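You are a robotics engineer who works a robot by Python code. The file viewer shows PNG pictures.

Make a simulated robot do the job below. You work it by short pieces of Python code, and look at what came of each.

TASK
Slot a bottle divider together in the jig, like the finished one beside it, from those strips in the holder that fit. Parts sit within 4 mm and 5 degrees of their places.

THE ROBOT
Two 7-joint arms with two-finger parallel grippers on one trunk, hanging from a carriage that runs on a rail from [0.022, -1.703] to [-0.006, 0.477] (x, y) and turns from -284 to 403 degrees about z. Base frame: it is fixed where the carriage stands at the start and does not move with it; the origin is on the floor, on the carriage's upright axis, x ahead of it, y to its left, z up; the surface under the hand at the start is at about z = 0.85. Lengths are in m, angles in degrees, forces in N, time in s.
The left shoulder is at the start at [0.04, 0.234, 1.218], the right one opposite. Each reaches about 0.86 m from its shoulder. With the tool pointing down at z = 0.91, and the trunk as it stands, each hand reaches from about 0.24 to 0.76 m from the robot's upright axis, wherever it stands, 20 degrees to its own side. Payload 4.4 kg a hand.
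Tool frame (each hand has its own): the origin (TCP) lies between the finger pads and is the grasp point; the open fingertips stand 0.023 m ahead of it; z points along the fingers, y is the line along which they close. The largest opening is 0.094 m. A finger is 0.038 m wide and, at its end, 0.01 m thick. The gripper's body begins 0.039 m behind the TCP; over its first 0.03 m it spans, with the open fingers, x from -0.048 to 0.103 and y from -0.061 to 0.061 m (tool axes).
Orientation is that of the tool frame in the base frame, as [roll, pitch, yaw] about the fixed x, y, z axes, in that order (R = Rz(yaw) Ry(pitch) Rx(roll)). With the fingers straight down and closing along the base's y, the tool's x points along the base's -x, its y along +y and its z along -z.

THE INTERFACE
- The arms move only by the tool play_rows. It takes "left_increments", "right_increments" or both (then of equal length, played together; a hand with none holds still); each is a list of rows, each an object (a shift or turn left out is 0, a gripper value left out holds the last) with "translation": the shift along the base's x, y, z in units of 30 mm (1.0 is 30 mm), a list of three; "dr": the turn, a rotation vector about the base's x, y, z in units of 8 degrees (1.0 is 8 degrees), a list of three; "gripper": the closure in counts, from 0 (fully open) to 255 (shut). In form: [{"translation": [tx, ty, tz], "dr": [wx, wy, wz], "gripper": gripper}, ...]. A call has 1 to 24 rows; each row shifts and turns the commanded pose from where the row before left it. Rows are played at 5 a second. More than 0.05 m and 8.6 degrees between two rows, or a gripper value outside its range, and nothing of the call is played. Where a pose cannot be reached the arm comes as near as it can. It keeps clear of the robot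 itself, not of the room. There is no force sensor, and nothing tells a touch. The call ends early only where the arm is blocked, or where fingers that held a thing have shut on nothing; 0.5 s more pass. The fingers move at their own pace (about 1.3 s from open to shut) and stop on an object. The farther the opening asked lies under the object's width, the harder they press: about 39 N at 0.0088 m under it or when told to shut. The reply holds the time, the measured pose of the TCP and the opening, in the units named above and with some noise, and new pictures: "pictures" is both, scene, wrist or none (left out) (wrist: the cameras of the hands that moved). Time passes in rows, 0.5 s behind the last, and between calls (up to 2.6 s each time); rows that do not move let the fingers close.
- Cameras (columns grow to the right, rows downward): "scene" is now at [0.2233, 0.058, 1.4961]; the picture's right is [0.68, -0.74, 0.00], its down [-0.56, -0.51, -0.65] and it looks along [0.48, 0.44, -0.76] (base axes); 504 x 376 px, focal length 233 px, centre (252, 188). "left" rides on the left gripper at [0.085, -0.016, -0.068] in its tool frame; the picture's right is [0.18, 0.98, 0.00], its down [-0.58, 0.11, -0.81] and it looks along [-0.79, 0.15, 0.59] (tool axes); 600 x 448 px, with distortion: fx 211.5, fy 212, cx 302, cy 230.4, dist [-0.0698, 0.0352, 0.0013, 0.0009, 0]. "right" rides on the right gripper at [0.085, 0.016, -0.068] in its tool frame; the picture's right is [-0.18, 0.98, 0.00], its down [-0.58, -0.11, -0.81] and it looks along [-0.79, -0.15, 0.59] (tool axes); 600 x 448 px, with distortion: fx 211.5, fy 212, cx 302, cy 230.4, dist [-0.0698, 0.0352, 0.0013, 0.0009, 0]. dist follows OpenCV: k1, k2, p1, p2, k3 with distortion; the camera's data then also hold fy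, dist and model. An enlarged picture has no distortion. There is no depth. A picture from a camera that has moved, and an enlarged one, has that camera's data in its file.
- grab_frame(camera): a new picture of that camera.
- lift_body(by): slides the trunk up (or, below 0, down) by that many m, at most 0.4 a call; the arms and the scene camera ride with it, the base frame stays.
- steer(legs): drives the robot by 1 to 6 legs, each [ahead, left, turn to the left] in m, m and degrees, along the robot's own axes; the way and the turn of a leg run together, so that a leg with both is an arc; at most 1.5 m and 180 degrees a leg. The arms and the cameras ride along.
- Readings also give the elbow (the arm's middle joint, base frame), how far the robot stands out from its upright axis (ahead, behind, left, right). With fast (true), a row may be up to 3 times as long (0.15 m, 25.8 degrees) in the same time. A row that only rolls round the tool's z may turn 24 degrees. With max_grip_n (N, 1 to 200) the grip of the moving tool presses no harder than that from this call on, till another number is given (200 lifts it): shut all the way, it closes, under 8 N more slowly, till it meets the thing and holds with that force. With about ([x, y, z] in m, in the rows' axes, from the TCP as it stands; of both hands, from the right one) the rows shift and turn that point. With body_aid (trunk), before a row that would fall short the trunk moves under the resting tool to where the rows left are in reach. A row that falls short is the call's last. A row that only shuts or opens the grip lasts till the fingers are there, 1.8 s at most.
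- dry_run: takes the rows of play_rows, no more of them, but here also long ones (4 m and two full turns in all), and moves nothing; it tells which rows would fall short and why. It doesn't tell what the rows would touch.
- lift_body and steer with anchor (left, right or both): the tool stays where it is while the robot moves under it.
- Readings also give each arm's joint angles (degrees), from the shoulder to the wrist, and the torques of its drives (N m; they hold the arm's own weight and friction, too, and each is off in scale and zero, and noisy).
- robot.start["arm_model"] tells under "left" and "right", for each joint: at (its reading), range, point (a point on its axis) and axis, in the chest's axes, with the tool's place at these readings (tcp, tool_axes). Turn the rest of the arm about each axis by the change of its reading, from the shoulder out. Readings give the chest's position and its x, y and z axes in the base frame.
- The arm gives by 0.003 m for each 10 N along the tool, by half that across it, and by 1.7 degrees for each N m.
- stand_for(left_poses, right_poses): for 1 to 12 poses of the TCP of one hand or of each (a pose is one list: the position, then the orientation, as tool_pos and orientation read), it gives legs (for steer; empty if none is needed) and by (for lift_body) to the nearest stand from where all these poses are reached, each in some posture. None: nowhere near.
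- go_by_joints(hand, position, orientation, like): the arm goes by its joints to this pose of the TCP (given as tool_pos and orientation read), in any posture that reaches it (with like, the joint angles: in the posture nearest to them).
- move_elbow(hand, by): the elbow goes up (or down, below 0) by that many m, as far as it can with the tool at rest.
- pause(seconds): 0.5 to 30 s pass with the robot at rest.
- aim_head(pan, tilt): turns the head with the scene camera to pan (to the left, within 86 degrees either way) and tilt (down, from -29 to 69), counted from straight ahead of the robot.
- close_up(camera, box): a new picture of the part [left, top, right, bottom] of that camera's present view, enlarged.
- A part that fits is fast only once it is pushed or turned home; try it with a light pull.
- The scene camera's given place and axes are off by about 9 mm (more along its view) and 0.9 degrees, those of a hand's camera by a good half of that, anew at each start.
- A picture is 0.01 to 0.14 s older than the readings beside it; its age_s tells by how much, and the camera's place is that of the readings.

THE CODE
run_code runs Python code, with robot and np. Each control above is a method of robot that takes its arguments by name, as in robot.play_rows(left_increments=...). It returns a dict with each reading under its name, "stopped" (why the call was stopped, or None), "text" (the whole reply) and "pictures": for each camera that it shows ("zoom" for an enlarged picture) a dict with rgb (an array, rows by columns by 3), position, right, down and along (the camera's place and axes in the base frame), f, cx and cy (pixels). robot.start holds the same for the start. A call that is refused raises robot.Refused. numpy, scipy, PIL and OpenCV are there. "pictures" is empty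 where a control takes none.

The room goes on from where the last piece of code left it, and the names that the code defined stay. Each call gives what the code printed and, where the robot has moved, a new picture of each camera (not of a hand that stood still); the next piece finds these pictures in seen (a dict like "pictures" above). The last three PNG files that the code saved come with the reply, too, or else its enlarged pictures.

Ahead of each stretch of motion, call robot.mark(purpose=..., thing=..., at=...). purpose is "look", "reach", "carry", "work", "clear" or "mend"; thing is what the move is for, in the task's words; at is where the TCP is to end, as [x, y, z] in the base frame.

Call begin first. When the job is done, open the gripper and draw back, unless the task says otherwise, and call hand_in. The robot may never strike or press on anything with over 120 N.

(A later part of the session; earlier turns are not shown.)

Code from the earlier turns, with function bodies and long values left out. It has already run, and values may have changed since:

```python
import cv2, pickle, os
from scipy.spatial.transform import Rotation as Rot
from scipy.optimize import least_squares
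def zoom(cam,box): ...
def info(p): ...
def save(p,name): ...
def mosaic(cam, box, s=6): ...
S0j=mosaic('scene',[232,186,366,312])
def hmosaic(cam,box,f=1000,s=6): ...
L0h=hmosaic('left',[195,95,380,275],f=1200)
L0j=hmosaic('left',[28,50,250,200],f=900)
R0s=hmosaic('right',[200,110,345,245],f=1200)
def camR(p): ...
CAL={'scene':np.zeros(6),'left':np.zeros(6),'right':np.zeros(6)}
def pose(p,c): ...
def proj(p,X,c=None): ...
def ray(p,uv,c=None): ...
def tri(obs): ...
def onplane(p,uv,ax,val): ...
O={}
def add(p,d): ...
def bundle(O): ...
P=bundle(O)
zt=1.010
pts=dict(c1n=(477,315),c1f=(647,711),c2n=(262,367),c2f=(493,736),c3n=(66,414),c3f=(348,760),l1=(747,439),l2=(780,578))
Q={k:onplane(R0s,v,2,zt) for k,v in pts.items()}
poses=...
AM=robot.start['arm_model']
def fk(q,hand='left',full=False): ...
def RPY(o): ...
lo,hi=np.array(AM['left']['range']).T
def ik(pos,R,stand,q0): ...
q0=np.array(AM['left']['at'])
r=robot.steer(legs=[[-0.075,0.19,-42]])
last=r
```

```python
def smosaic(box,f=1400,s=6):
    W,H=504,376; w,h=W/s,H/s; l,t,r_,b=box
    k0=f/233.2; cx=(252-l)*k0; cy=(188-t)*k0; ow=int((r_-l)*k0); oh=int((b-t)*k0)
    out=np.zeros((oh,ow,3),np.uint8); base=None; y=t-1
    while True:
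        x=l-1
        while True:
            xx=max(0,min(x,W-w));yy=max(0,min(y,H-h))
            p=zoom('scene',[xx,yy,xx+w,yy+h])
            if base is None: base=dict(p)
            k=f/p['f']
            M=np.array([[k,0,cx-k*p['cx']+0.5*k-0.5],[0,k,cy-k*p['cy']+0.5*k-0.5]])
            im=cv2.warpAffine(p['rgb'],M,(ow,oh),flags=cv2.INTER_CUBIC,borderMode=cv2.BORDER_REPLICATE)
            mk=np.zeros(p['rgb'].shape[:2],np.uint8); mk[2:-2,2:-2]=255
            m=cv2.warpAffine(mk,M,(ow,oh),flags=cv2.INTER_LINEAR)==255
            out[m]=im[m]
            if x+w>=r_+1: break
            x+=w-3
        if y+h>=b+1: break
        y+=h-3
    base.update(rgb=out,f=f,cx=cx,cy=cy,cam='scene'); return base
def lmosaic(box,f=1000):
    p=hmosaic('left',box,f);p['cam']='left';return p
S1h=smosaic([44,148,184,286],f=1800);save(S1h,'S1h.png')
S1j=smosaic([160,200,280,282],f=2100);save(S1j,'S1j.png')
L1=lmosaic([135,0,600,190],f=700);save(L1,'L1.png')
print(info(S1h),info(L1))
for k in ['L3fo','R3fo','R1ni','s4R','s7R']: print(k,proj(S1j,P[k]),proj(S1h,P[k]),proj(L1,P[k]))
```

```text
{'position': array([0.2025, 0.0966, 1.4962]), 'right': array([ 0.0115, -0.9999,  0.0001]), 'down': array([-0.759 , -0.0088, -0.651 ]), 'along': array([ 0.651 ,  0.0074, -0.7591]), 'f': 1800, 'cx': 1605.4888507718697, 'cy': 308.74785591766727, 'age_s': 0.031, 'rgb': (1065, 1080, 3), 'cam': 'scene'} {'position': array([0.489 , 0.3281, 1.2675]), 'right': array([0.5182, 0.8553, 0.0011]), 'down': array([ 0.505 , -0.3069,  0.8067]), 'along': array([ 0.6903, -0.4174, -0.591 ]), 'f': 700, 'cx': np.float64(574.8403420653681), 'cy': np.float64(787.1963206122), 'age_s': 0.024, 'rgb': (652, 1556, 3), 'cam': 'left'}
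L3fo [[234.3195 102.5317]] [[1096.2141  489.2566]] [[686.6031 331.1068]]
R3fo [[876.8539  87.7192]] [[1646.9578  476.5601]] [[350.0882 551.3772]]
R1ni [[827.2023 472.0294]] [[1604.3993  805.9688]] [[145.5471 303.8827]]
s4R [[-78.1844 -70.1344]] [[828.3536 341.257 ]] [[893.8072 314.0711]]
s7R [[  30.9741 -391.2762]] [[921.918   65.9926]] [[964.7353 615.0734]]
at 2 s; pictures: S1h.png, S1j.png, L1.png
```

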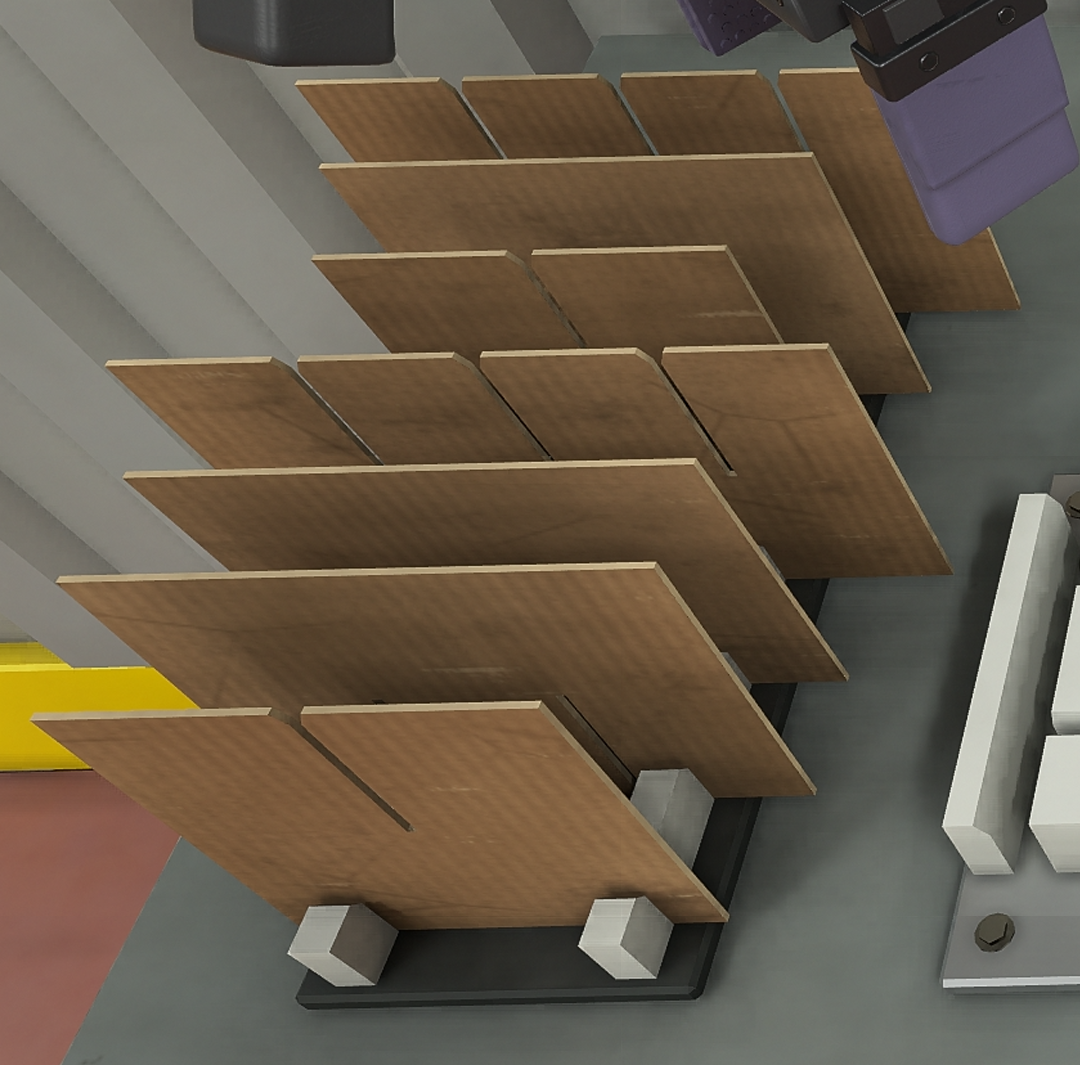

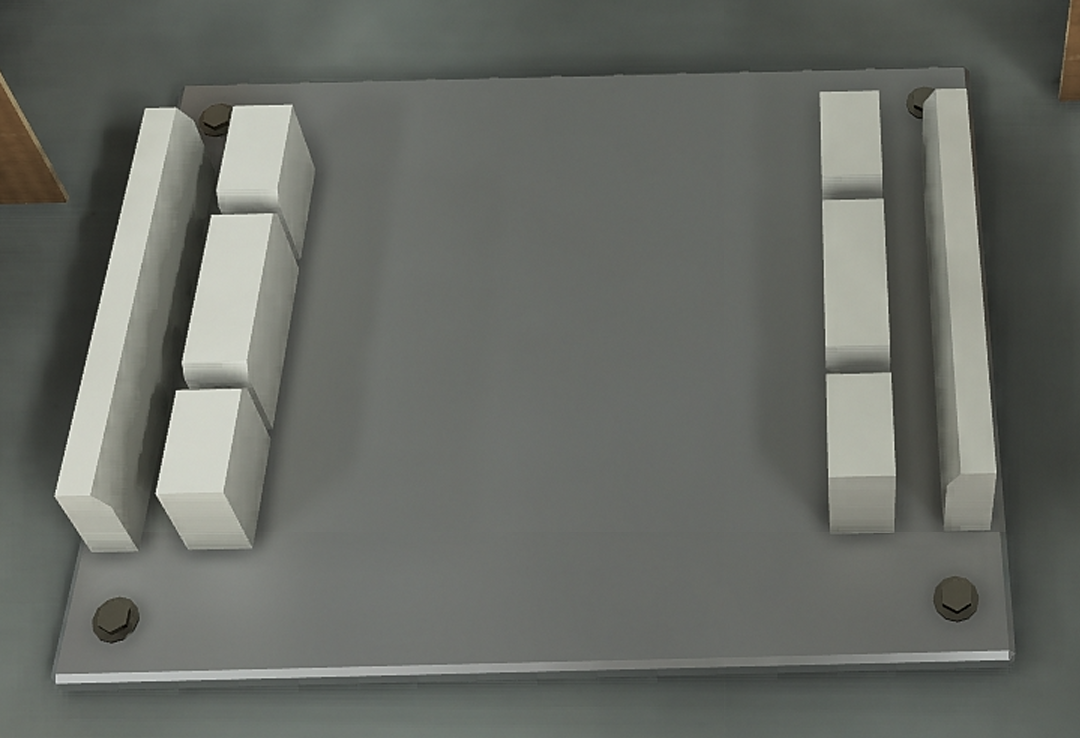

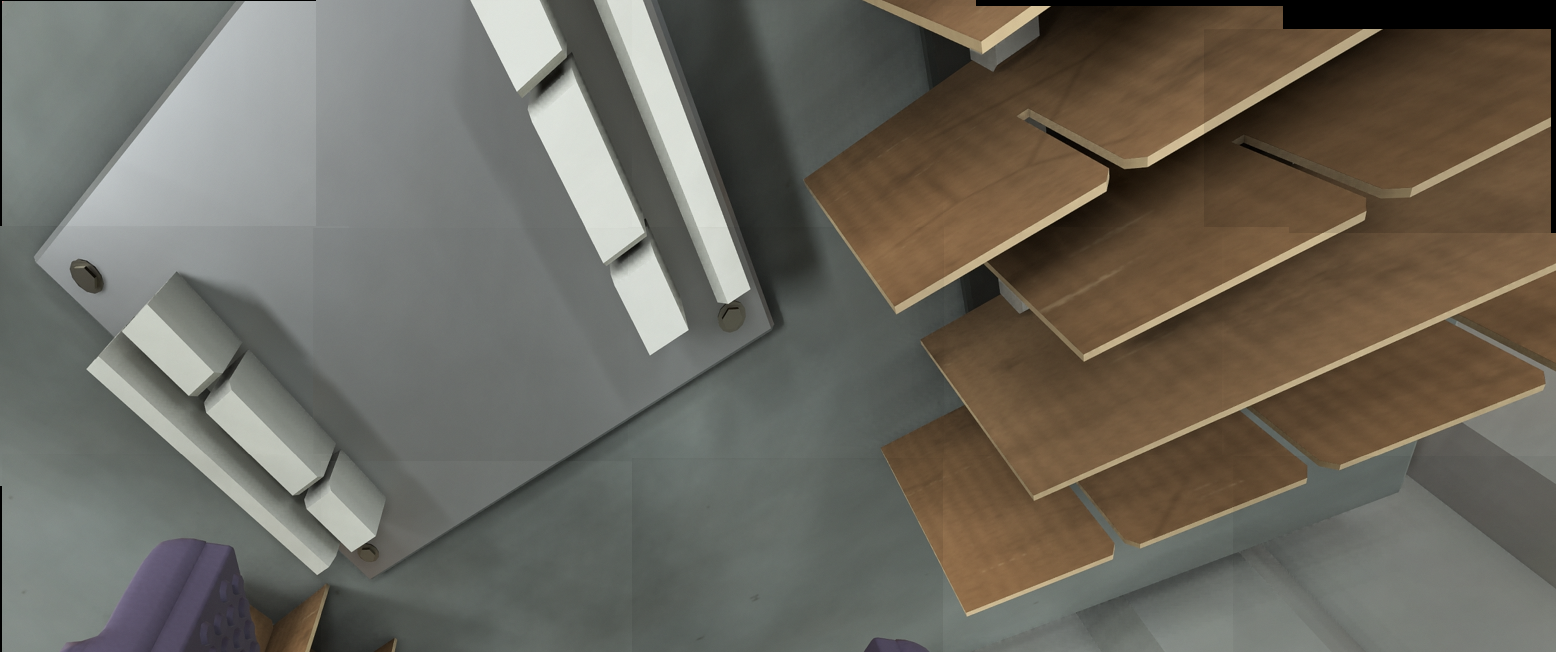

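```python
add(S1j,dict(L1no=(157,493),L1ni=(223,492),L1fi=(242,389),L1fo=(176,391),L2no=(183,364),L2ni=(247,362),L2fi=(273,213),L2fo=(212,214),L3no=(217,190),L3ni=(277,189),L3fi=(292,104),L3fo=(233,106),R1ni=(829,477),R1no=(895,475),R1fo=(892,373),R1fi=(827,374),R2ni=(826,347),R2no=(890,345),R2fo=(884,198),R2fi=(823,199),R3ni=(822,175),R3no=(882,174),R3fo=(879,90),R3fi=(820,91),LEno=(55,496),LEni=(93,495),LEfo=(146,108),LEfi=(177,107),REni=(960,474),REno=(996,473),REfi=(934,89),REfo=(967,88),eLc=(113,507),eRc=(946,488),eLb=(138,550),eRb=(945,531),bL=(252,548),bR=(830,533)))
add(L1,dict(R1ni=(146,304),R1no=(123,331),R1fo=(193,397),R1fi=(216,374),R2fo=(296,495),R2fi=(320,477),R3fo=(351,551),R3fi=(375,535),L1fi=(519,92),L1fo=(564,47),L2fi=(605,264),L2fo=(645,234),L3fi=(650,355),L3fo=(688,330),s4R=(895,309),s5R=(1085,357),s6R=(1035,496),s7R=(967,613),s3R=(982,47),s4b=(805,179),s6b=(921,342),s7b=(881,447),LEfi=(727,304),LEfo=(750,288),REno=(87,369),REfo=(317,574),bR=(177,272)))
add(S1h,dict(s1L=(32,717),s1R=(540,705),s2L=(57,580),s2R=(655,566),s3L=(124,476),s3R=(695,462),s4L=(106,363),s4R=(828,346),s5L=(313,258),s5R=(725,248),s6L=(320,167),s6R=(811,155),s7L=(296,83),s1b=(726,921),s2b=(814,795),s4b=(951,574),s6b=(930,392),s7b=(1018,309)))
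add(L0j,dict(R2no=(253,370),R2ni=(308,377),R3no=(342,501),R3ni=(388,506),L2ni=(764,441),L2no=(812,447),L3ni=(791,556),L3no=(832,561),REno=(82,247),REni=(116,251),REfo=(314,551),eRc=(143,247),eRb=(194,208),bR=(293,224),bL=(767,299)))
add(L0h,dict(L1ni=(37,197),L1no=(110,206),L1fi=(60,298),L1fo=(125,305),L2fi=(99,455),L2fo=(155,461),L3fi=(117,544),L3fo=(170,549),LEni=(171,215),LEno=(209,220),LEfi=(220,555),LEfo=(248,558),eLc=(166,196),eLb=(183,152),bL=(72,134)))
add(S0j,dict(LEno=(85,226),LEfo=(257,57),REno=(603,610),REni=(581,594),REfo=(753,366),eRc=(567,595),eRb=(551,619),bL=(162,324),bR=(479,566)))
def vkey(p): return (p['cam'],)+tuple(np.round(p['position'],4))
VC={}
def bundle(O,verbose=True):
    names=[k for k in O if len({vkey(p) for p,_ in O[k]})>1]
    X0=np.array([tri(O[k]) for k in names])
    cams=list(CAL); views=sorted({vkey(p) for k in names for p,_ in O[k]})
    ims={}
    for j,k in enumerate(names):
        for p,uv in O[k]: ims.setdefault(id(p),[p,[],[]]); ims[id(p)][1].append(j); ims[id(p)][2].append(uv)
    sig={'scene':[.006,.006,.012,.009,.009,.009],'left':[.003,.003,.005,.005,.005,.005],'right':[.003,.003,.005,.005,.005,.005]}
    n0=18+6*len(views)
    i1=[j for j,k in enumerate(names) if k[0]=='s' and k[2] in 'LR'];i2=[j for j,k in enumerate(names) if k[0] in 'LR']
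    def res(x):
        c={k:x[6*i:6*i+6] for i,k in enumerate(cams)};v={k:x[18+6*i:24+6*i] for i,k in enumerate(views)};X=x[n0:].reshape(-1,3);r=[]
        for p,js,uv in ims.values(): r.append(((proj(p,X[js],c[p['cam']]+v[vkey(p)])-np.array(uv))/0.9).ravel())
        for k in cams: r.append(c[k]/sig[k])
        for k in views: r.append(v[k]/[.0005,.0005,.0005,.001,.001,.001])
        r.append((X[i1,2]-X[i1,2].mean())/.0005);r.append((X[i2,2]-X[i2,2].mean())/.0004)
        return np.concatenate(r)
    s=least_squares(res,np.r_[np.concatenate([CAL[k] for k in cams]),np.zeros(6*len(views)),X0.ravel()],x_scale=.01,loss='soft_l1',f_scale=2)
    for i,k in enumerate(cams): CAL[k]=s.x[6*i:6*i+6]
    for i,k in enumerate(views): VC[k]=s.x[18+6*i:24+6*i]
    C=np.linalg.inv(s.jac.T@s.jac);sd=np.sqrt(np.diag(C))
    print('rms',np.sqrt(np.mean(s.fun**2)),'sd pt',sd[n0:].reshape(-1,3).mean(0),'sd left',sd[6:12])
    return dict(zip(names,s.x[n0:].reshape(-1,3)))
def cal(p): return CAL[p['cam']]+VC.get(vkey(p),0)
def proj(p,X,c=None):
    if c is None: c=cal(p)
    o,R=pose(p,c); q=(np.atleast_2d(X)-o)@R
    return np.c_[p['cx']+p['f']*q[:,0]/q[:,2],p['cy']+p['f']*q[:,1]/q[:,2]]
def ray(p,uv,c=None):
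    if c is None: c=cal(p)
    o,R=pose(p,c); d=R@np.array([(uv[0]-p['cx'])/p['f'],(uv[1]-p['cy'])/p['f'],1]); return o,d/np.linalg.norm(d)
P=bundle(O);print(CAL);print(VC)
def report():
    global JC,JA,JR
    for i in range(1,8):
        a_,b_=P[f's{i}L'],P[f's{i}R'];d=a_-b_
        print(i,(a_+b_)/2,round(np.linalg.norm(d),4),round(np.degrees(np.arctan2(-d[0],d[1])),2),P.get(f's{i}b',b_)-b_)
    ks=[a+b+c for a in '123' for b in 'nf' for c in 'io' if 'L'+a+b+c in P and 'R'+a+b+c in P]
    Lm=np.mean([P['L'+k] for k in ks],0);Rm=np.mean([P['R'+k] for k in ks],0);JC=(Lm+Rm)/2;d=Lm-Rm;JA=np.degrees(np.arctan2(-d[0],d[1]));JR=RPY([0,0,JA])
    print(len(ks),'jig',JC,JA)
report()
for k in sorted(P):
    if k[0]!='s': print(k,np.round((P[k]-JC)@JR*1000,1))
```

```text
rms 0.7508420950385137 sd pt [0.0031 0.0023 0.0045] sd left [0.0028 0.0022 0.0022 0.0015 0.003  0.0023]
{'scene': array([-0.0022, -0.0109,  0.0171,  0.0038, -0.0013,  0.0148]), 'left': array([-0.0002, -0.002 , -0.0012, -0.0005,  0.0044,  0.0036]), 'right': array([-0.0001,  0.0004, -0.0015,  0.0014,  0.0008,  0.0008])}
{('left', np.float64(0.2821), np.float64(0.4205), np.float64(1.268)): array([ 0.0003, -0.0003,  0.0004, -0.0008,  0.0015,  0.    ]), ('left', np.float64(0.489), np.float64(0.3281), np.float64(1.2675)): array([-0.0003,  0.0002, -0.0004,  0.0008, -0.0012,  0.0001]), ('right', np.float64(0.4293), np.float64(0.0227), np.float64(1.2762)): array([-0.    ,  0.    , -0.    ,  0.0001,  0.    ,  0.    ]), ('scene', np.float64(0.2025), np.float64(0.0966), np.float64(1.4962)): array([-0.0002, -0.0003,  0.0002,  0.0002,  0.0001,  0.0001]), ('scene', np.float64(0.2233), np.float64(0.058), np.float64(1.4961)): array([ 0.0001,  0.0003, -0.0002, -0.0001, -0.0001,  0.    ])}
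1 [0.4768 0.4897 1.0197] 0.1479 1.33 [-0.0047  0.0004 -0.1476]
2 [0.5243 0.4909 1.0197] 0.1844 1.33 [-0.0051 -0.0001 -0.1474]
3 [0.5638 0.4915 1.0198] 0.1839 1.45 [0. 0. 0.]
4 [0.6114 0.4927 1.0197] 0.2454 1.28 [ 0.0034  0.0007 -0.1486]
5 [0.6587 0.4938 1.0197] 0.1471 1.42 [0. 0. 0.]
6 [0.7056 0.4948 1.0196] 0.1832 1.48 [ 0.0052  0.0002 -0.1499]
7 [0.7532 0.496  1.0196] 0.2449 1.28 [ 0.0016 -0.0002 -0.1465]
12 jig [0.5631 0.1958 0.9104] 1.3420776683005735
L1fi [-35.6  89.    0.2]
L1fo [-36.1 109.    0.1]
L1ni [-69.   89.1   0.4]
L1no [-68.6 109.1  -0.8]
L2fi [26.9 89.  -0.2]
L2fo [ 26.7 108.5  -0.2]
L2ni [-26.9  88.8   0. ]
L2no [-26.9 108.5  -0.1]
L3fi [69.  88.8  0.5]
L3fo [ 69.1 108.4   0.1]
L3ni [35.7 88.9  0.1]
L3no [ 35.8 108.3   0.2]
LEfi [ 69.1 127.3   0.1]
LEfo [ 69.  138.    0.1]
LEni [-69.  127.3  -0.1]
LEno [-69.  138.4  -0.1]
PfL [106.5 140.9 -39.2]
PfR [ 105.5 -141.1  -39. ]
PnR [-107.1 -140.9  -38.8]
R1fi [-35.6 -89.1  -0.1]
R1fo [ -35.5 -108.7    0. ]
R1ni [-69.1 -88.9  -0.1]
R1no [ -69.2 -108.1    0.4]
R2fi [ 26.9 -89.   -0.2]
R2fo [  27.  -108.3   -0.5]
R2ni [-26.7 -88.8  -0.2]
R2no [ -26.7 -108.5   -0.1]
R3fi [ 68.9 -89.2   0.3]
R3fo [  69.1 -108.7   -0. ]
R3ni [ 35.5 -89.1   0.2]
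R3no [  35.6 -108.6    0.1]
REfo [  69.1 -138.4    0.1]
REni [ -69.3 -127.7   -0. ]
REno [ -69.4 -138.     0.4]
bL [-69.3  89.  -38.1]
bR [-69.7 -89.2 -37.9]
eLb [-69.7 123.5 -36.7]
eLc [-68.9 123.9  -9.6]
eRb [ -69.6 -124.2  -38.3]
eRc [ -69.4 -123.7   -8. ]
at 2 s; pictures: none, as the robot has not moved
```

```python
F1=lmosaic([110,145,470,300],f=900);save(F1,'F1.png')
F1s=smosaic([110,95,200,190],f=2100);save(F1s,'F1s.png')
Rlc=camR(dict(right=[0.183,0.983,0],down=[-0.5825,0.1085,-0.8056],along=[-0.792,0.1475,0.5925]))
tlc=np.array([0.085,-0.016,-0.068])
def toolfromcam(p):
    o,R=pose(p,VC.get(vkey(p),np.zeros(6)));Rt=R@Rlc.T;return o-Rt@tlc,Rt
t_,R_=toolfromcam(F1);print(t_,Rot.from_matrix(R_).as_euler('xyz',degrees=True))
for x in(-.015,.015):
    for y in(-.047,.047): print(x,y,proj(F1,t_+R_@[x,y,.023]),proj(F1s,t_+R_@[x,y,.023]))
```

```text
[0.5627 0.2832 1.2   ] [179.9622   0.056  138.1853]
-0.015 -0.047 [[507.3563 264.1378]] [[644.1399 665.98  ]]
-0.015 0.047 [[1119.5516  337.1243]] [[397.618 478.731]]
0.015 -0.047 [[477.637   89.8772]] [[525.9685 742.939 ]]
0.015 0.047 [[1214.4507  198.0153]] [[282.2968 543.2671]]
at 2 s; pictures: F1.png, F1s.png
```

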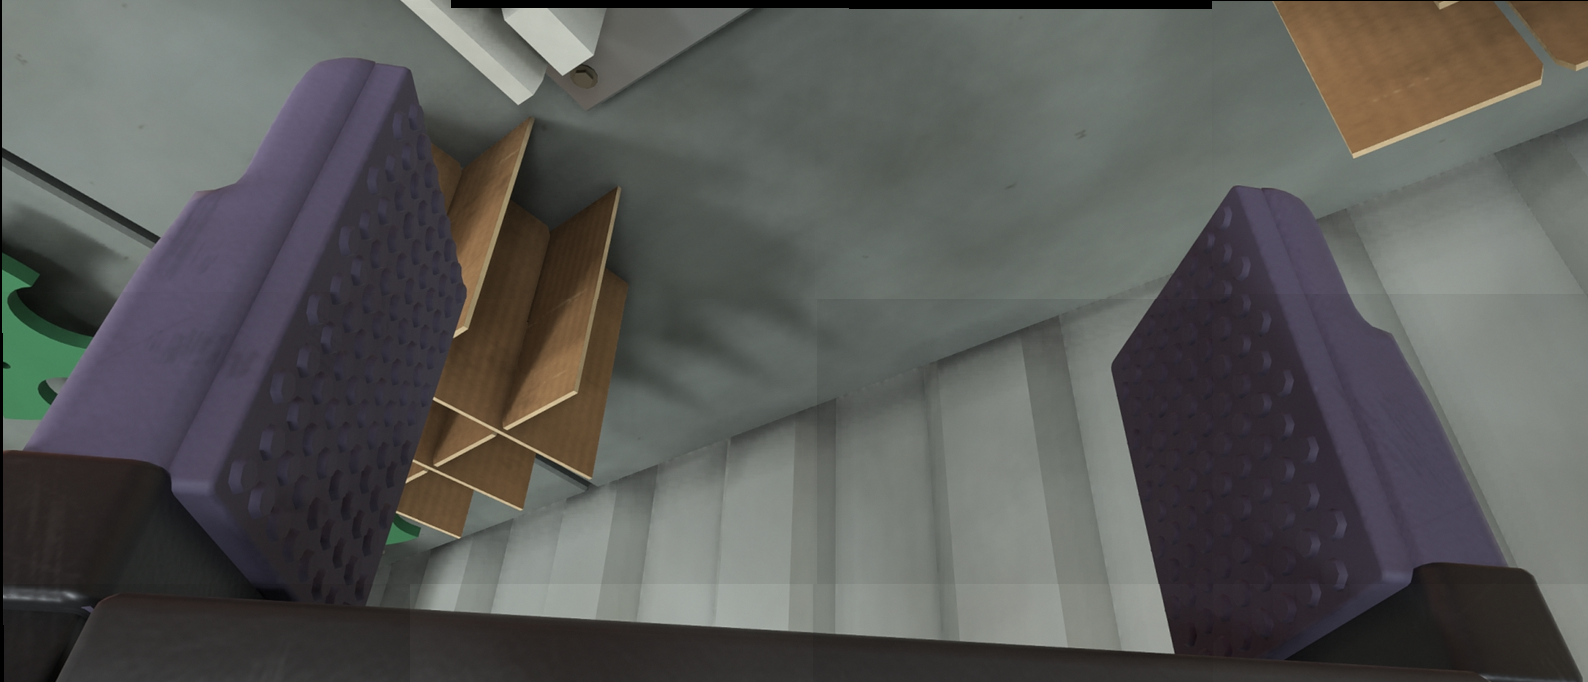

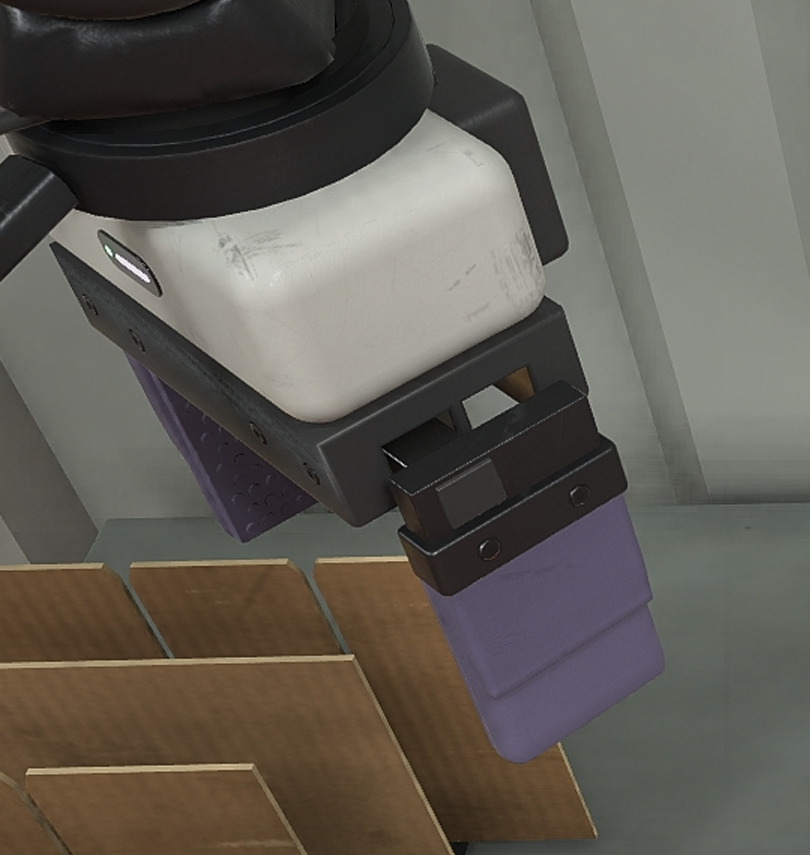

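```python
F1=lmosaic([62,145,490,385],f=700);save(F1,'F1.png')
F1r=hmosaic('right',[120,145,540,385],f=700);F1r['cam']='right';save(F1r,'F1r.png')
F1sr=smosaic([365,160,503,280],f=1600);save(F1sr,'F1sr.png')
```

```text
at 2 s; pictures: F1.png, F1r.png, F1sr.png
```

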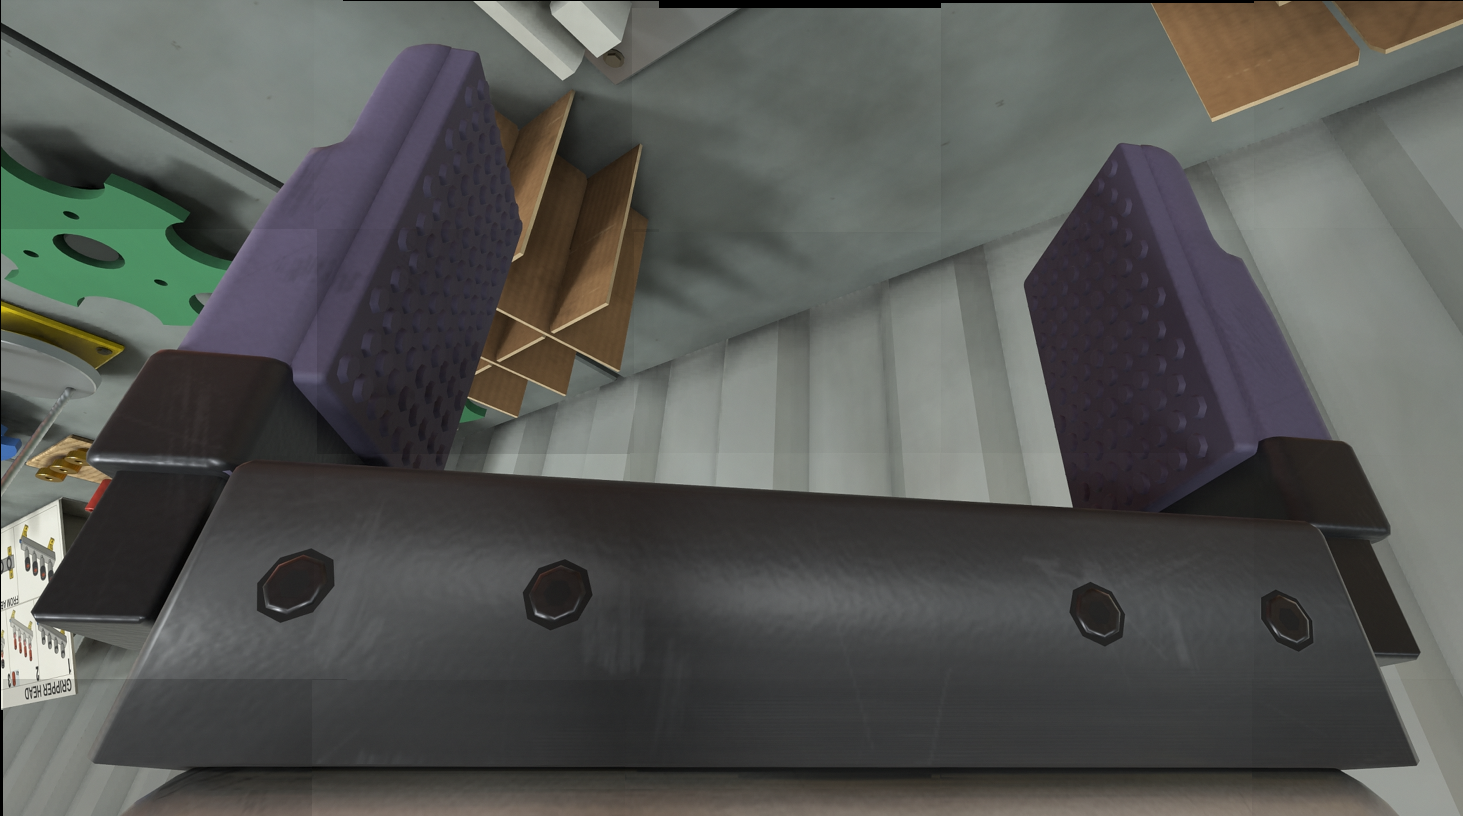

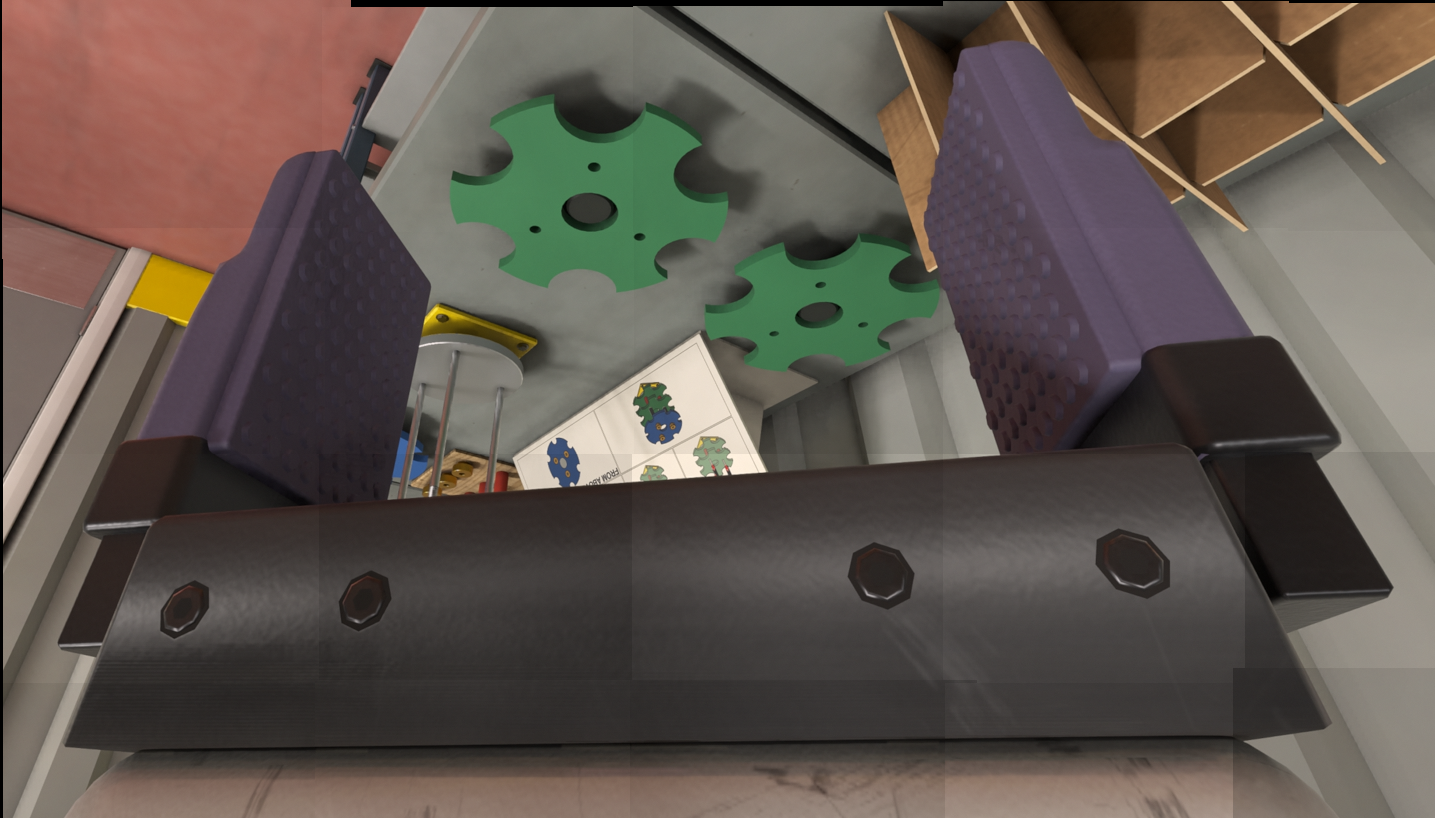

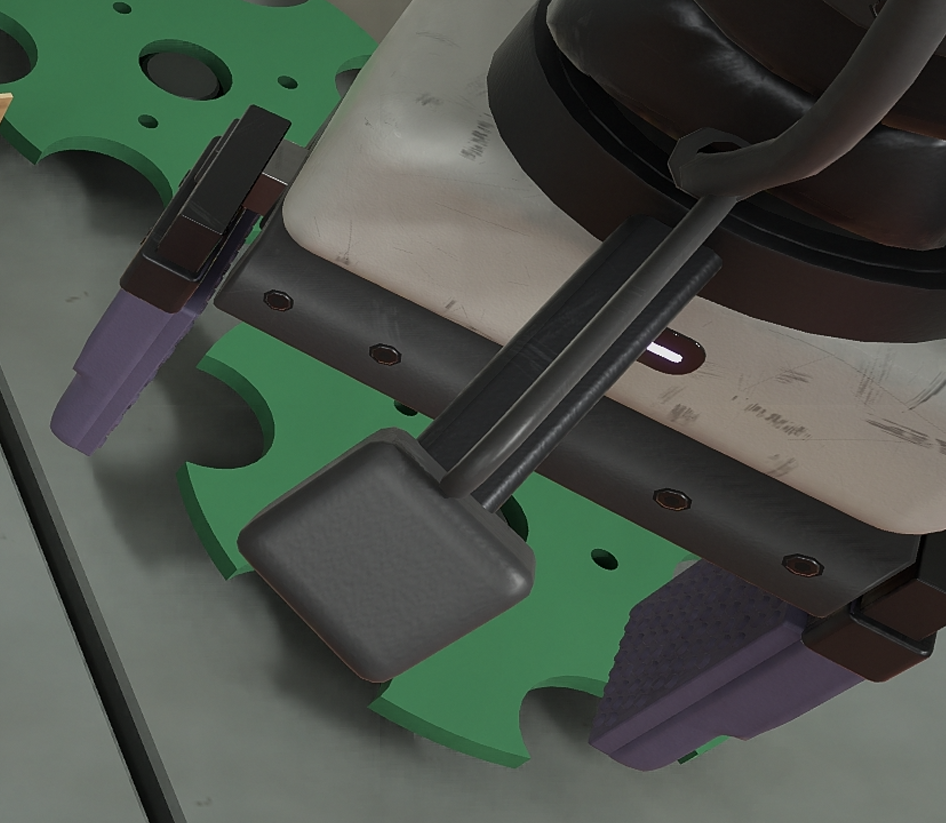

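```python
My=np.diag([1,-1,1.]);Rrc=My@Rlc@np.diag([-1,1,1.]);trc=My@tlc
MOUNT={'left':(tlc,Rlc),'right':(trc,Rrc)}
def toolfromcam(p,v=None):
    if v is None: v=VC.get(vkey(p),np.zeros(6))
    t,Rm=MOUNT[p['cam']];o,R=pose(p,v);Rt=R@Rm.T;return o-Rt@t,Rt
G0=dict(so=[.027,.045,-.048],si=[.027,.025,-.048],rt=[.027,.056,-.062],tip=[.018,.048,.023],car=[.019,.07,-.05])
GO=[(F1,F1,{'so-':(296,585),'si-':(558,594),'si+':(1098,614),'so+':(1287,620),'rt-':(93,762),'rt+':(1419,764),'tip-':(478,52),'tip+':(1119,144),'tipf-':(522,229),'tipf+':(1024,286),'car-':(32,616),'car+':(1419,655)}),
(F1r,F1r,{'so-':(185,609),'si-':(365,600),'si+':(881,575),'so+':(1133,563),'rt-':(65,746),'rt+':(1332,726),'tip-':(337,151),'tip+':(961,49),'tipf-':(431,288),'tipf+':(924,221),'car-':(58,645),'car+':(1392,593)}),
(F1s,F1,{'so+':(90,305),'si+':(137,340),'si-':(257,433),'so-':(311,474),'rt+':(51,243),'rt-':(320,446),'tip+':(245,543),'car-':(411,496)}),
(F1sr,F1r,{'so+':(278,300),'si+':(385,354),'si-':(672,499),'so-':(803,566),'tip+':(90,456),'tip-':(589,742),'car+':(181,214)})]
def gpt(G,k):
    s=1 if k[-1]=='+' else -1;n=k[:-1]
    if n=='tipf': return np.array(G['tip'])*[-1,s,1]
    return np.array(G[n])*[1,s,1]
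def bundle(O):
    global G0
    names=[k for k in O if len({vkey(p) for p,_ in O[k]})>1]
    X0=np.array([tri(O[k]) for k in names])
    cams=list(CAL); views=sorted({vkey(p) for k in names for p,_ in O[k]}|{vkey(g[0]) for g in GO}|{vkey(g[1]) for g in GO})
    ims={}
    for j,k in enumerate(names):
        for p,uv in O[k]: ims.setdefault(id(p),[p,[],[]]); ims[id(p)][1].append(j); ims[id(p)][2].append(uv)
    sig={'scene':[.006,.006,.012,.009,.009,.009],'left':[.003,.003,.005,.005,.005,.005],'right':[.003,.003,.005,.005,.005,.005]}
    ng=18+6*len(views);n0=ng+3*len(G0);gk=list(G0)
    i1=[j for j,k in enumerate(names) if k[0]=='s' and k[2] in 'LR'];i2=[j for j,k in enumerate(names) if k[0] in 'LR']
    def res(x,pr=False):
        c={k:x[6*i:6*i+6] for i,k in enumerate(cams)};v={k:x[18+6*i:24+6*i] for i,k in enumerate(views)};X=x[n0:].reshape(-1,3);r=[]
        G=dict(zip(gk,x[ng:n0].reshape(-1,3)))
        for p,js,uv in ims.values():
            r.append(((proj(p,X[js],c[p['cam']]+v[vkey(p)])-np.array(uv))/0.9).ravel())
            if pr: print(p['cam'],len(js),round(float(np.sqrt(np.mean(r[-1]**2))),2),end='; ')
        for p,h,d in GO:
            t,R=toolfromcam(h,v[vkey(h)]);W=np.array([t+R@gpt(G,k) for k in d])
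            e=proj(p,W,c[p['cam']]+v[vkey(p)])-np.array(list(d.values()))-.5
            r.append((e/2.).ravel())
            if pr: print('\nG',p['cam'],np.round(e).astype(int).tolist())
        r.append([(G['tip'][2]-.0225)/.001])
        for k in cams: r.append(c[k]/sig[k])
        for k in views: r.append(v[k]/[.0005,.0005,.0005,.001,.001,.001])
        r.append((X[i1,2]-X[i1,2].mean())/.0005);r.append((X[i2,2]-X[i2,2].mean())/.0004)
        return np.concatenate(r)
    s=least_squares(res,np.r_[np.concatenate([CAL[k] for k in cams]),np.zeros(6*len(views)),np.ravel([G0[k] for k in gk]),X0.ravel()],x_scale=.01,loss='soft_l1',f_scale=2)
    for i,k in enumerate(cams): CAL[k]=s.x[6*i:6*i+6]
    for i,k in enumerate(views): VC[k]=s.x[18+6*i:24+6*i]
    G0=dict(zip(gk,s.x[ng:n0].reshape(-1,3)));res(s.x,True)
    C=np.linalg.inv(s.jac.T@s.jac);sd=np.sqrt(np.diag(C))
    print('rms',np.sqrt(np.mean(s.fun**2)),'sd pt',sd[n0:].reshape(-1,3).mean(0),'sd left',sd[6:12])
    return dict(zip(names,s.x[n0:].reshape(-1,3)))
P=bundle(O);print(CAL);print(list(VC.values()));print(G0);report()
```

```text
scene 17 0.61; left 32 0.69; scene 18 0.58; left 27 0.89; right 13 0.6; scene 28 1.01; left 31 0.89; scene 37 0.69; 
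G left [[1, 0], [1, 1], [0, 0], [1, 0], [-3, -1], [-2, 0], [0, 1], [0, -1], [0, 0], [-1, -3], [1, 1], [1, 0]]

G right [[0, 0], [0, 1], [1, 0], [1, -1], [0, 0], [-1, 0], [-1, -1], [0, 2], [0, -3], [-1, 4], [0, 1], [0, -2]]

G scene [[1, 0], [0, 1], [1, 0], [1, 0], [0, 0], [-1, -2], [-1, 0], [1, 0]]

G scene [[0, 1], [0, 1], [0, 1], [0, 0], [0, -1], [-1, 1], [0, 0]]
rms 0.7419483574531214 sd pt [0.0009 0.0006 0.0015] sd left [0.0001 0.0008 0.0008 0.0013 0.0012 0.0009]
{'scene': array([-0.0017, -0.0083,  0.0175,  0.0045,  0.0037,  0.0227]), 'left': array([ 0.0035, -0.0037,  0.0045, -0.0006, -0.0027,  0.0093]), 'right': array([-0.003 , -0.0033,  0.0022, -0.0008, -0.008 ,  0.0057])}
[array([ 0.0004, -0.0005,  0.0003, -0.0007,  0.0014,  0.0003]), array([-0.0005, -0.0001, -0.0002,  0.0005, -0.002 ,  0.0004]), array([ 0.0002,  0.0001, -0.    ,  0.0001,  0.0005,  0.0004]), array([ 0.    , -0.0003,  0.0004,  0.0001,  0.0002,  0.0002]), array([-0.    ,  0.0003, -0.0003, -0.    , -0.0002, -0.    ]), array([ 0.0002,  0.0005,  0.    , -0.0002, -0.    , -0.0002])]
{'so': array([ 0.0266,  0.0394, -0.0495]), 'si': array([ 0.0266,  0.0216, -0.0496]), 'rt': array([ 0.0258,  0.0471, -0.0598]), 'tip': array([0.0186, 0.048 , 0.0218]), 'car': array([ 0.0189,  0.0597, -0.0506])}
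1 [0.4833 0.4935 1.0106] 0.1504 0.77 [-0.0049  0.0005 -0.1499]
2 [0.5316 0.4943 1.0106] 0.1875 0.77 [-0.0052  0.0001 -0.1496]
3 [0.5717 0.4945 1.0107] 0.1869 0.86 [0. 0. 0.]
4 [0.6201 0.4953 1.0107] 0.2496 0.69 [ 0.0035  0.0008 -0.1511]
5 [0.6682 0.4959 1.0106] 0.1496 0.83 [0. 0. 0.]
6 [0.7158 0.4965 1.0106] 0.1863 0.89 [ 0.005   0.0001 -0.1517]
7 [0.7643 0.4973 1.0105] 0.249 0.68 [ 0.0013 -0.0003 -0.1483]
12 jig [0.568  0.1941 0.8996] 0.7722655268783778
at 2 s; pictures: none, as the robot has not moved
```

```python
from scipy.interpolate import splprep, splev, BSpline
t_,R_=toolfromcam(F1)
CMD=dict(p=(t_+np.array(last['left_tool_pos']))/2,R=RPY([180,0,138.15]))
print(CMD['p'],Rot.from_matrix(R_).as_euler('xyz',degrees=True))
def cnt(w): return int(round(255*(1-w/0.094)))
def plan(ctrl,ori=None,n=None,vmax=0.04,grip=None,rot_span=(0,1),grip_at=0):
    # B-spline through control polygon from the commanded pose; eased timing
    C=np.vstack([CMD['p']]+[np.array(c,float) for c in ctrl]);k=min(2,len(C)-1)
    kn=np.r_[np.zeros(k),np.linspace(0,1,len(C)-k+1),np.ones(k)]
    X=BSpline(kn,C,k)(np.linspace(0,1,600));s=np.r_[0,np.cumsum(np.linalg.norm(np.diff(X,axis=0),axis=1))]+np.linspace(0,1e-9,600)
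    R1=CMD['R'] if ori is None else (RPY(ori) if np.ndim(ori)==1 else ori)
    w=Rot.from_matrix(R1@CMD['R'].T).as_rotvec(degrees=True)
    if n is None: n=int(max(2,np.ceil(1.35*s[-1]/vmax),np.ceil(1.5*np.linalg.norm(w)/8/(rot_span[1]-rot_span[0]))))
    u=(np.arange(n)+.5)/n;v=np.minimum(1,np.minimum(u,1-u)/0.25);f=np.r_[0,np.cumsum(v)]/v.sum()
    pts=np.c_[[np.interp(f*s[-1],s,X[:,i]) for i in range(3)]].T
    g=np.clip((f-rot_span[0])/(rot_span[1]-rot_span[0]),0,1)
    rows=[]
    for i in range(n):
        row={'translation':((pts[i+1]-pts[i])/0.03).tolist(),'dr':(w*(g[i+1]-g[i])/8).tolist()}
        if grip is not None and i>=grip_at: row['gripper']=grip
        rows.append(row)
    return rows,pts
LOG=[]
def play(rows,**kw):
    global last
    r=robot.play_rows(left_increments=rows,**kw);last=r
    for row in rows:
        CMD['p']=CMD['p']+0.03*np.array(row.get('translation',[0,0,0]));CMD['R']=Rot.from_rotvec(8*np.array(row.get('dr',[0,0,0.])),degrees=True).as_matrix()@CMD['R']
    LOG.append((CMD['p'].copy(),CMD['R'].copy(),{k:v for k,v in r.items() if k!='pictures'}))
    print('t',r['clock'],'stopped',r['stopped'],'cmd',CMD['p'],'pos',r['left_tool_pos'],'err mm',np.round((np.array(r['left_tool_pos'])-CMD['p'])*1000,1),'ori',r['left_orientation'],'w',r['left_gripper_width'])
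    print('   q',r['left_joint angles'],'tau',r['left_joint torques'],'chest',r['chest position'],'elbow',r['left_elbow'])
    if r['stopped']: print(r['text'])
    return r
rows,pts=plan([[0.622,0.4953,1.18],[0.622,0.4953,1.065]],ori=[180,0,90.77],grip=cnt(0.028),rot_span=(0,0.9))
print(len(rows),robot.dry_run(left_increments=rows)['text'])
robot.mark(purpose='reach',thing='long strip in the holder',at=[0.622,0.4953,0.996])
r=play(rows)
```

```text
[0.5628 0.2831 1.1998] [179.9738   0.074  138.1402]
10 every row is in reach
t 5.0 stopped None cmd [0.622  0.4953 1.065 ] pos [0.6223, 0.4942, 1.0636] err mm [ 0.3 -1.1 -1.4] ori [-179.8, 0.3, 90.4] w 0.0283
   q [45.4, 114.1, -61.3, 108.3, 102.5, -72.5, -50.8] tau [1.94, 13.0, 6.42, -0.91, -0.06, 0.01, 0.12] chest [-0.0027, 0.2031, 1.2172] elbow [0.357, 0.6666, 1.3173]
at 5 s; pictures: scene, left
```

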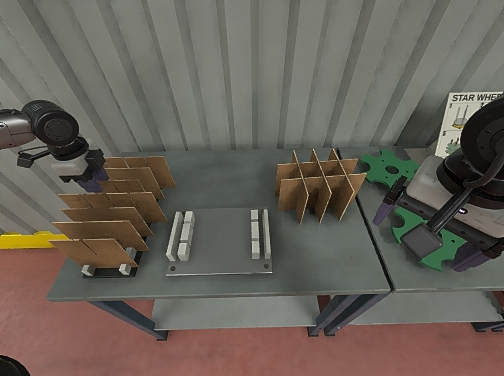

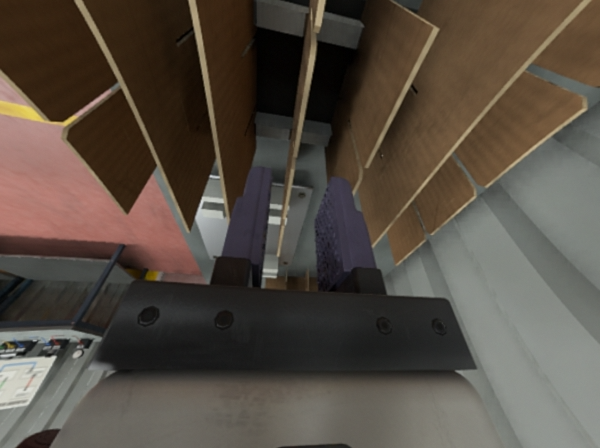

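```python
def overlay(p,name,pts=None,segs=None):
    im=p['rgb'].copy()
    for k,X in (pts or {}).items():
        o,R=pose(p,cal(p))
        if (X-o)@R[:,2]<0.01: continue
        u=proj(p,X)[0]-.5
        if 0<=u[0]<im.shape[1] and 0<=u[1]<im.shape[0]:
            cv2.circle(im,tuple(int(a*16) for a in u),40,(0,255,255),1,cv2.LINE_AA,4);print(k,np.round(u),end='; ')
    for sg in (segs or []):
        o,R=pose(p,cal(p));A,B=np.array(sg[0]),np.array(sg[1]);za,zb=(A-o)@R[:,2],(B-o)@R[:,2]
        if max(za,zb)<0.02: continue
        if za<0.02: A=A+(B-A)*(0.02-za)/(zb-za)
        elif zb<0.02: B=B+(A-B)*(0.02-zb)/(za-zb)
        u=proj(p,np.array([A,B]))-.5
        cv2.line(im,tuple(int(a*16) for a in u[0]),tuple(int(a*16) for a in u[1]),sg[2] if len(sg)>2 else (0,255,255),1,cv2.LINE_AA,4)
    print();save(im,name)
L2=lmosaic([110,0,450,290],f=750)
print(toolfromcam(L2)[0],Rot.from_matrix(toolfromcam(L2)[1]).as_euler('xyz',degrees=True))
overlay(L2,'L2.png',P)
S2g=smosaic([10,130,130,210],f=2100)
t_,R_=toolfromcam(L2)
overlay(S2g,'S2g.png',{k:t_+R_@v for k,v in {'rt-':gpt(G0,'rt-'),'rtb-':gpt(G0,'rt-')*[-1,1,1],'rtb+':gpt(G0,'rt+')*[-1,1,1]}.items()})
print(info(S2g))
```

```text
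[0.6233 0.4945 1.0652] [-179.9342    0.2074   90.6441]
s1R [ 54. 784.]; s2R [293. 849.]; s3R [450. 864.]; s4R [618. 934.]; s5L [1190.   99.]; s5R [812. 859.]; s6R [948. 908.]; s7R [1041.  968.]; s1b [255. 458.]; s2b [404. 529.]; s4b [649. 627.]; L1no [342. 762.]; L1ni [349. 793.]; L1fi [425. 800.]; L1fo [418. 772.]; L2fi [561. 814.]; L2fo [561. 787.]; L3fi [648. 824.]; L3fo [653. 798.]; R1ni [406. 967.]; R1no [410. 980.]; R1fo [462. 984.]; R1fi [459. 971.]; R2fo [556. 989.]; R2fi [556. 977.]; R3fo [617. 994.]; R3fi [619. 983.]; PnR [374. 947.]; PfR [667. 966.]; PfL [744. 698.]; L2no [440. 774.]; L2ni [444. 802.]; L3no [581. 790.]; L3ni [579. 816.]; R2ni [473. 971.]; R2no [475. 984.]; R3ni [569. 979.]; R3no [568. 991.]; LEno [325. 715.]; LEni [331. 734.]; LEfo [660. 755.]; LEfi [658. 771.]; REni [414. 992.]; REno [416. 999.]; REfo [ 614. 1012.]; eLc [339. 724.]; eRc [416. 979.]; eLb [355. 681.]; eRb [425. 941.]; bL [370. 733.]; bR [418. 916.]; s6b [889. 599.]; s7b [957. 676.]; 
rt- [446. 415.]; rtb- [659. 409.]; rtb+ [816. 160.]; 
{'position': array([0.2022, 0.0969, 1.4957]), 'right': array([ 0.0111, -0.9999,  0.    ]), 'down': array([-0.7592, -0.0085, -0.6508]), 'along': array([ 0.6507,  0.0072, -0.7593]), 'f': 2100, 'cx': 2179.245283018868, 'cy': 522.2984562607204, 'age_s': 0.035, 'rgb': (720, 1080, 3), 'cam': 'scene'}
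at 5 s; pictures: L2.png, S2g.png
```

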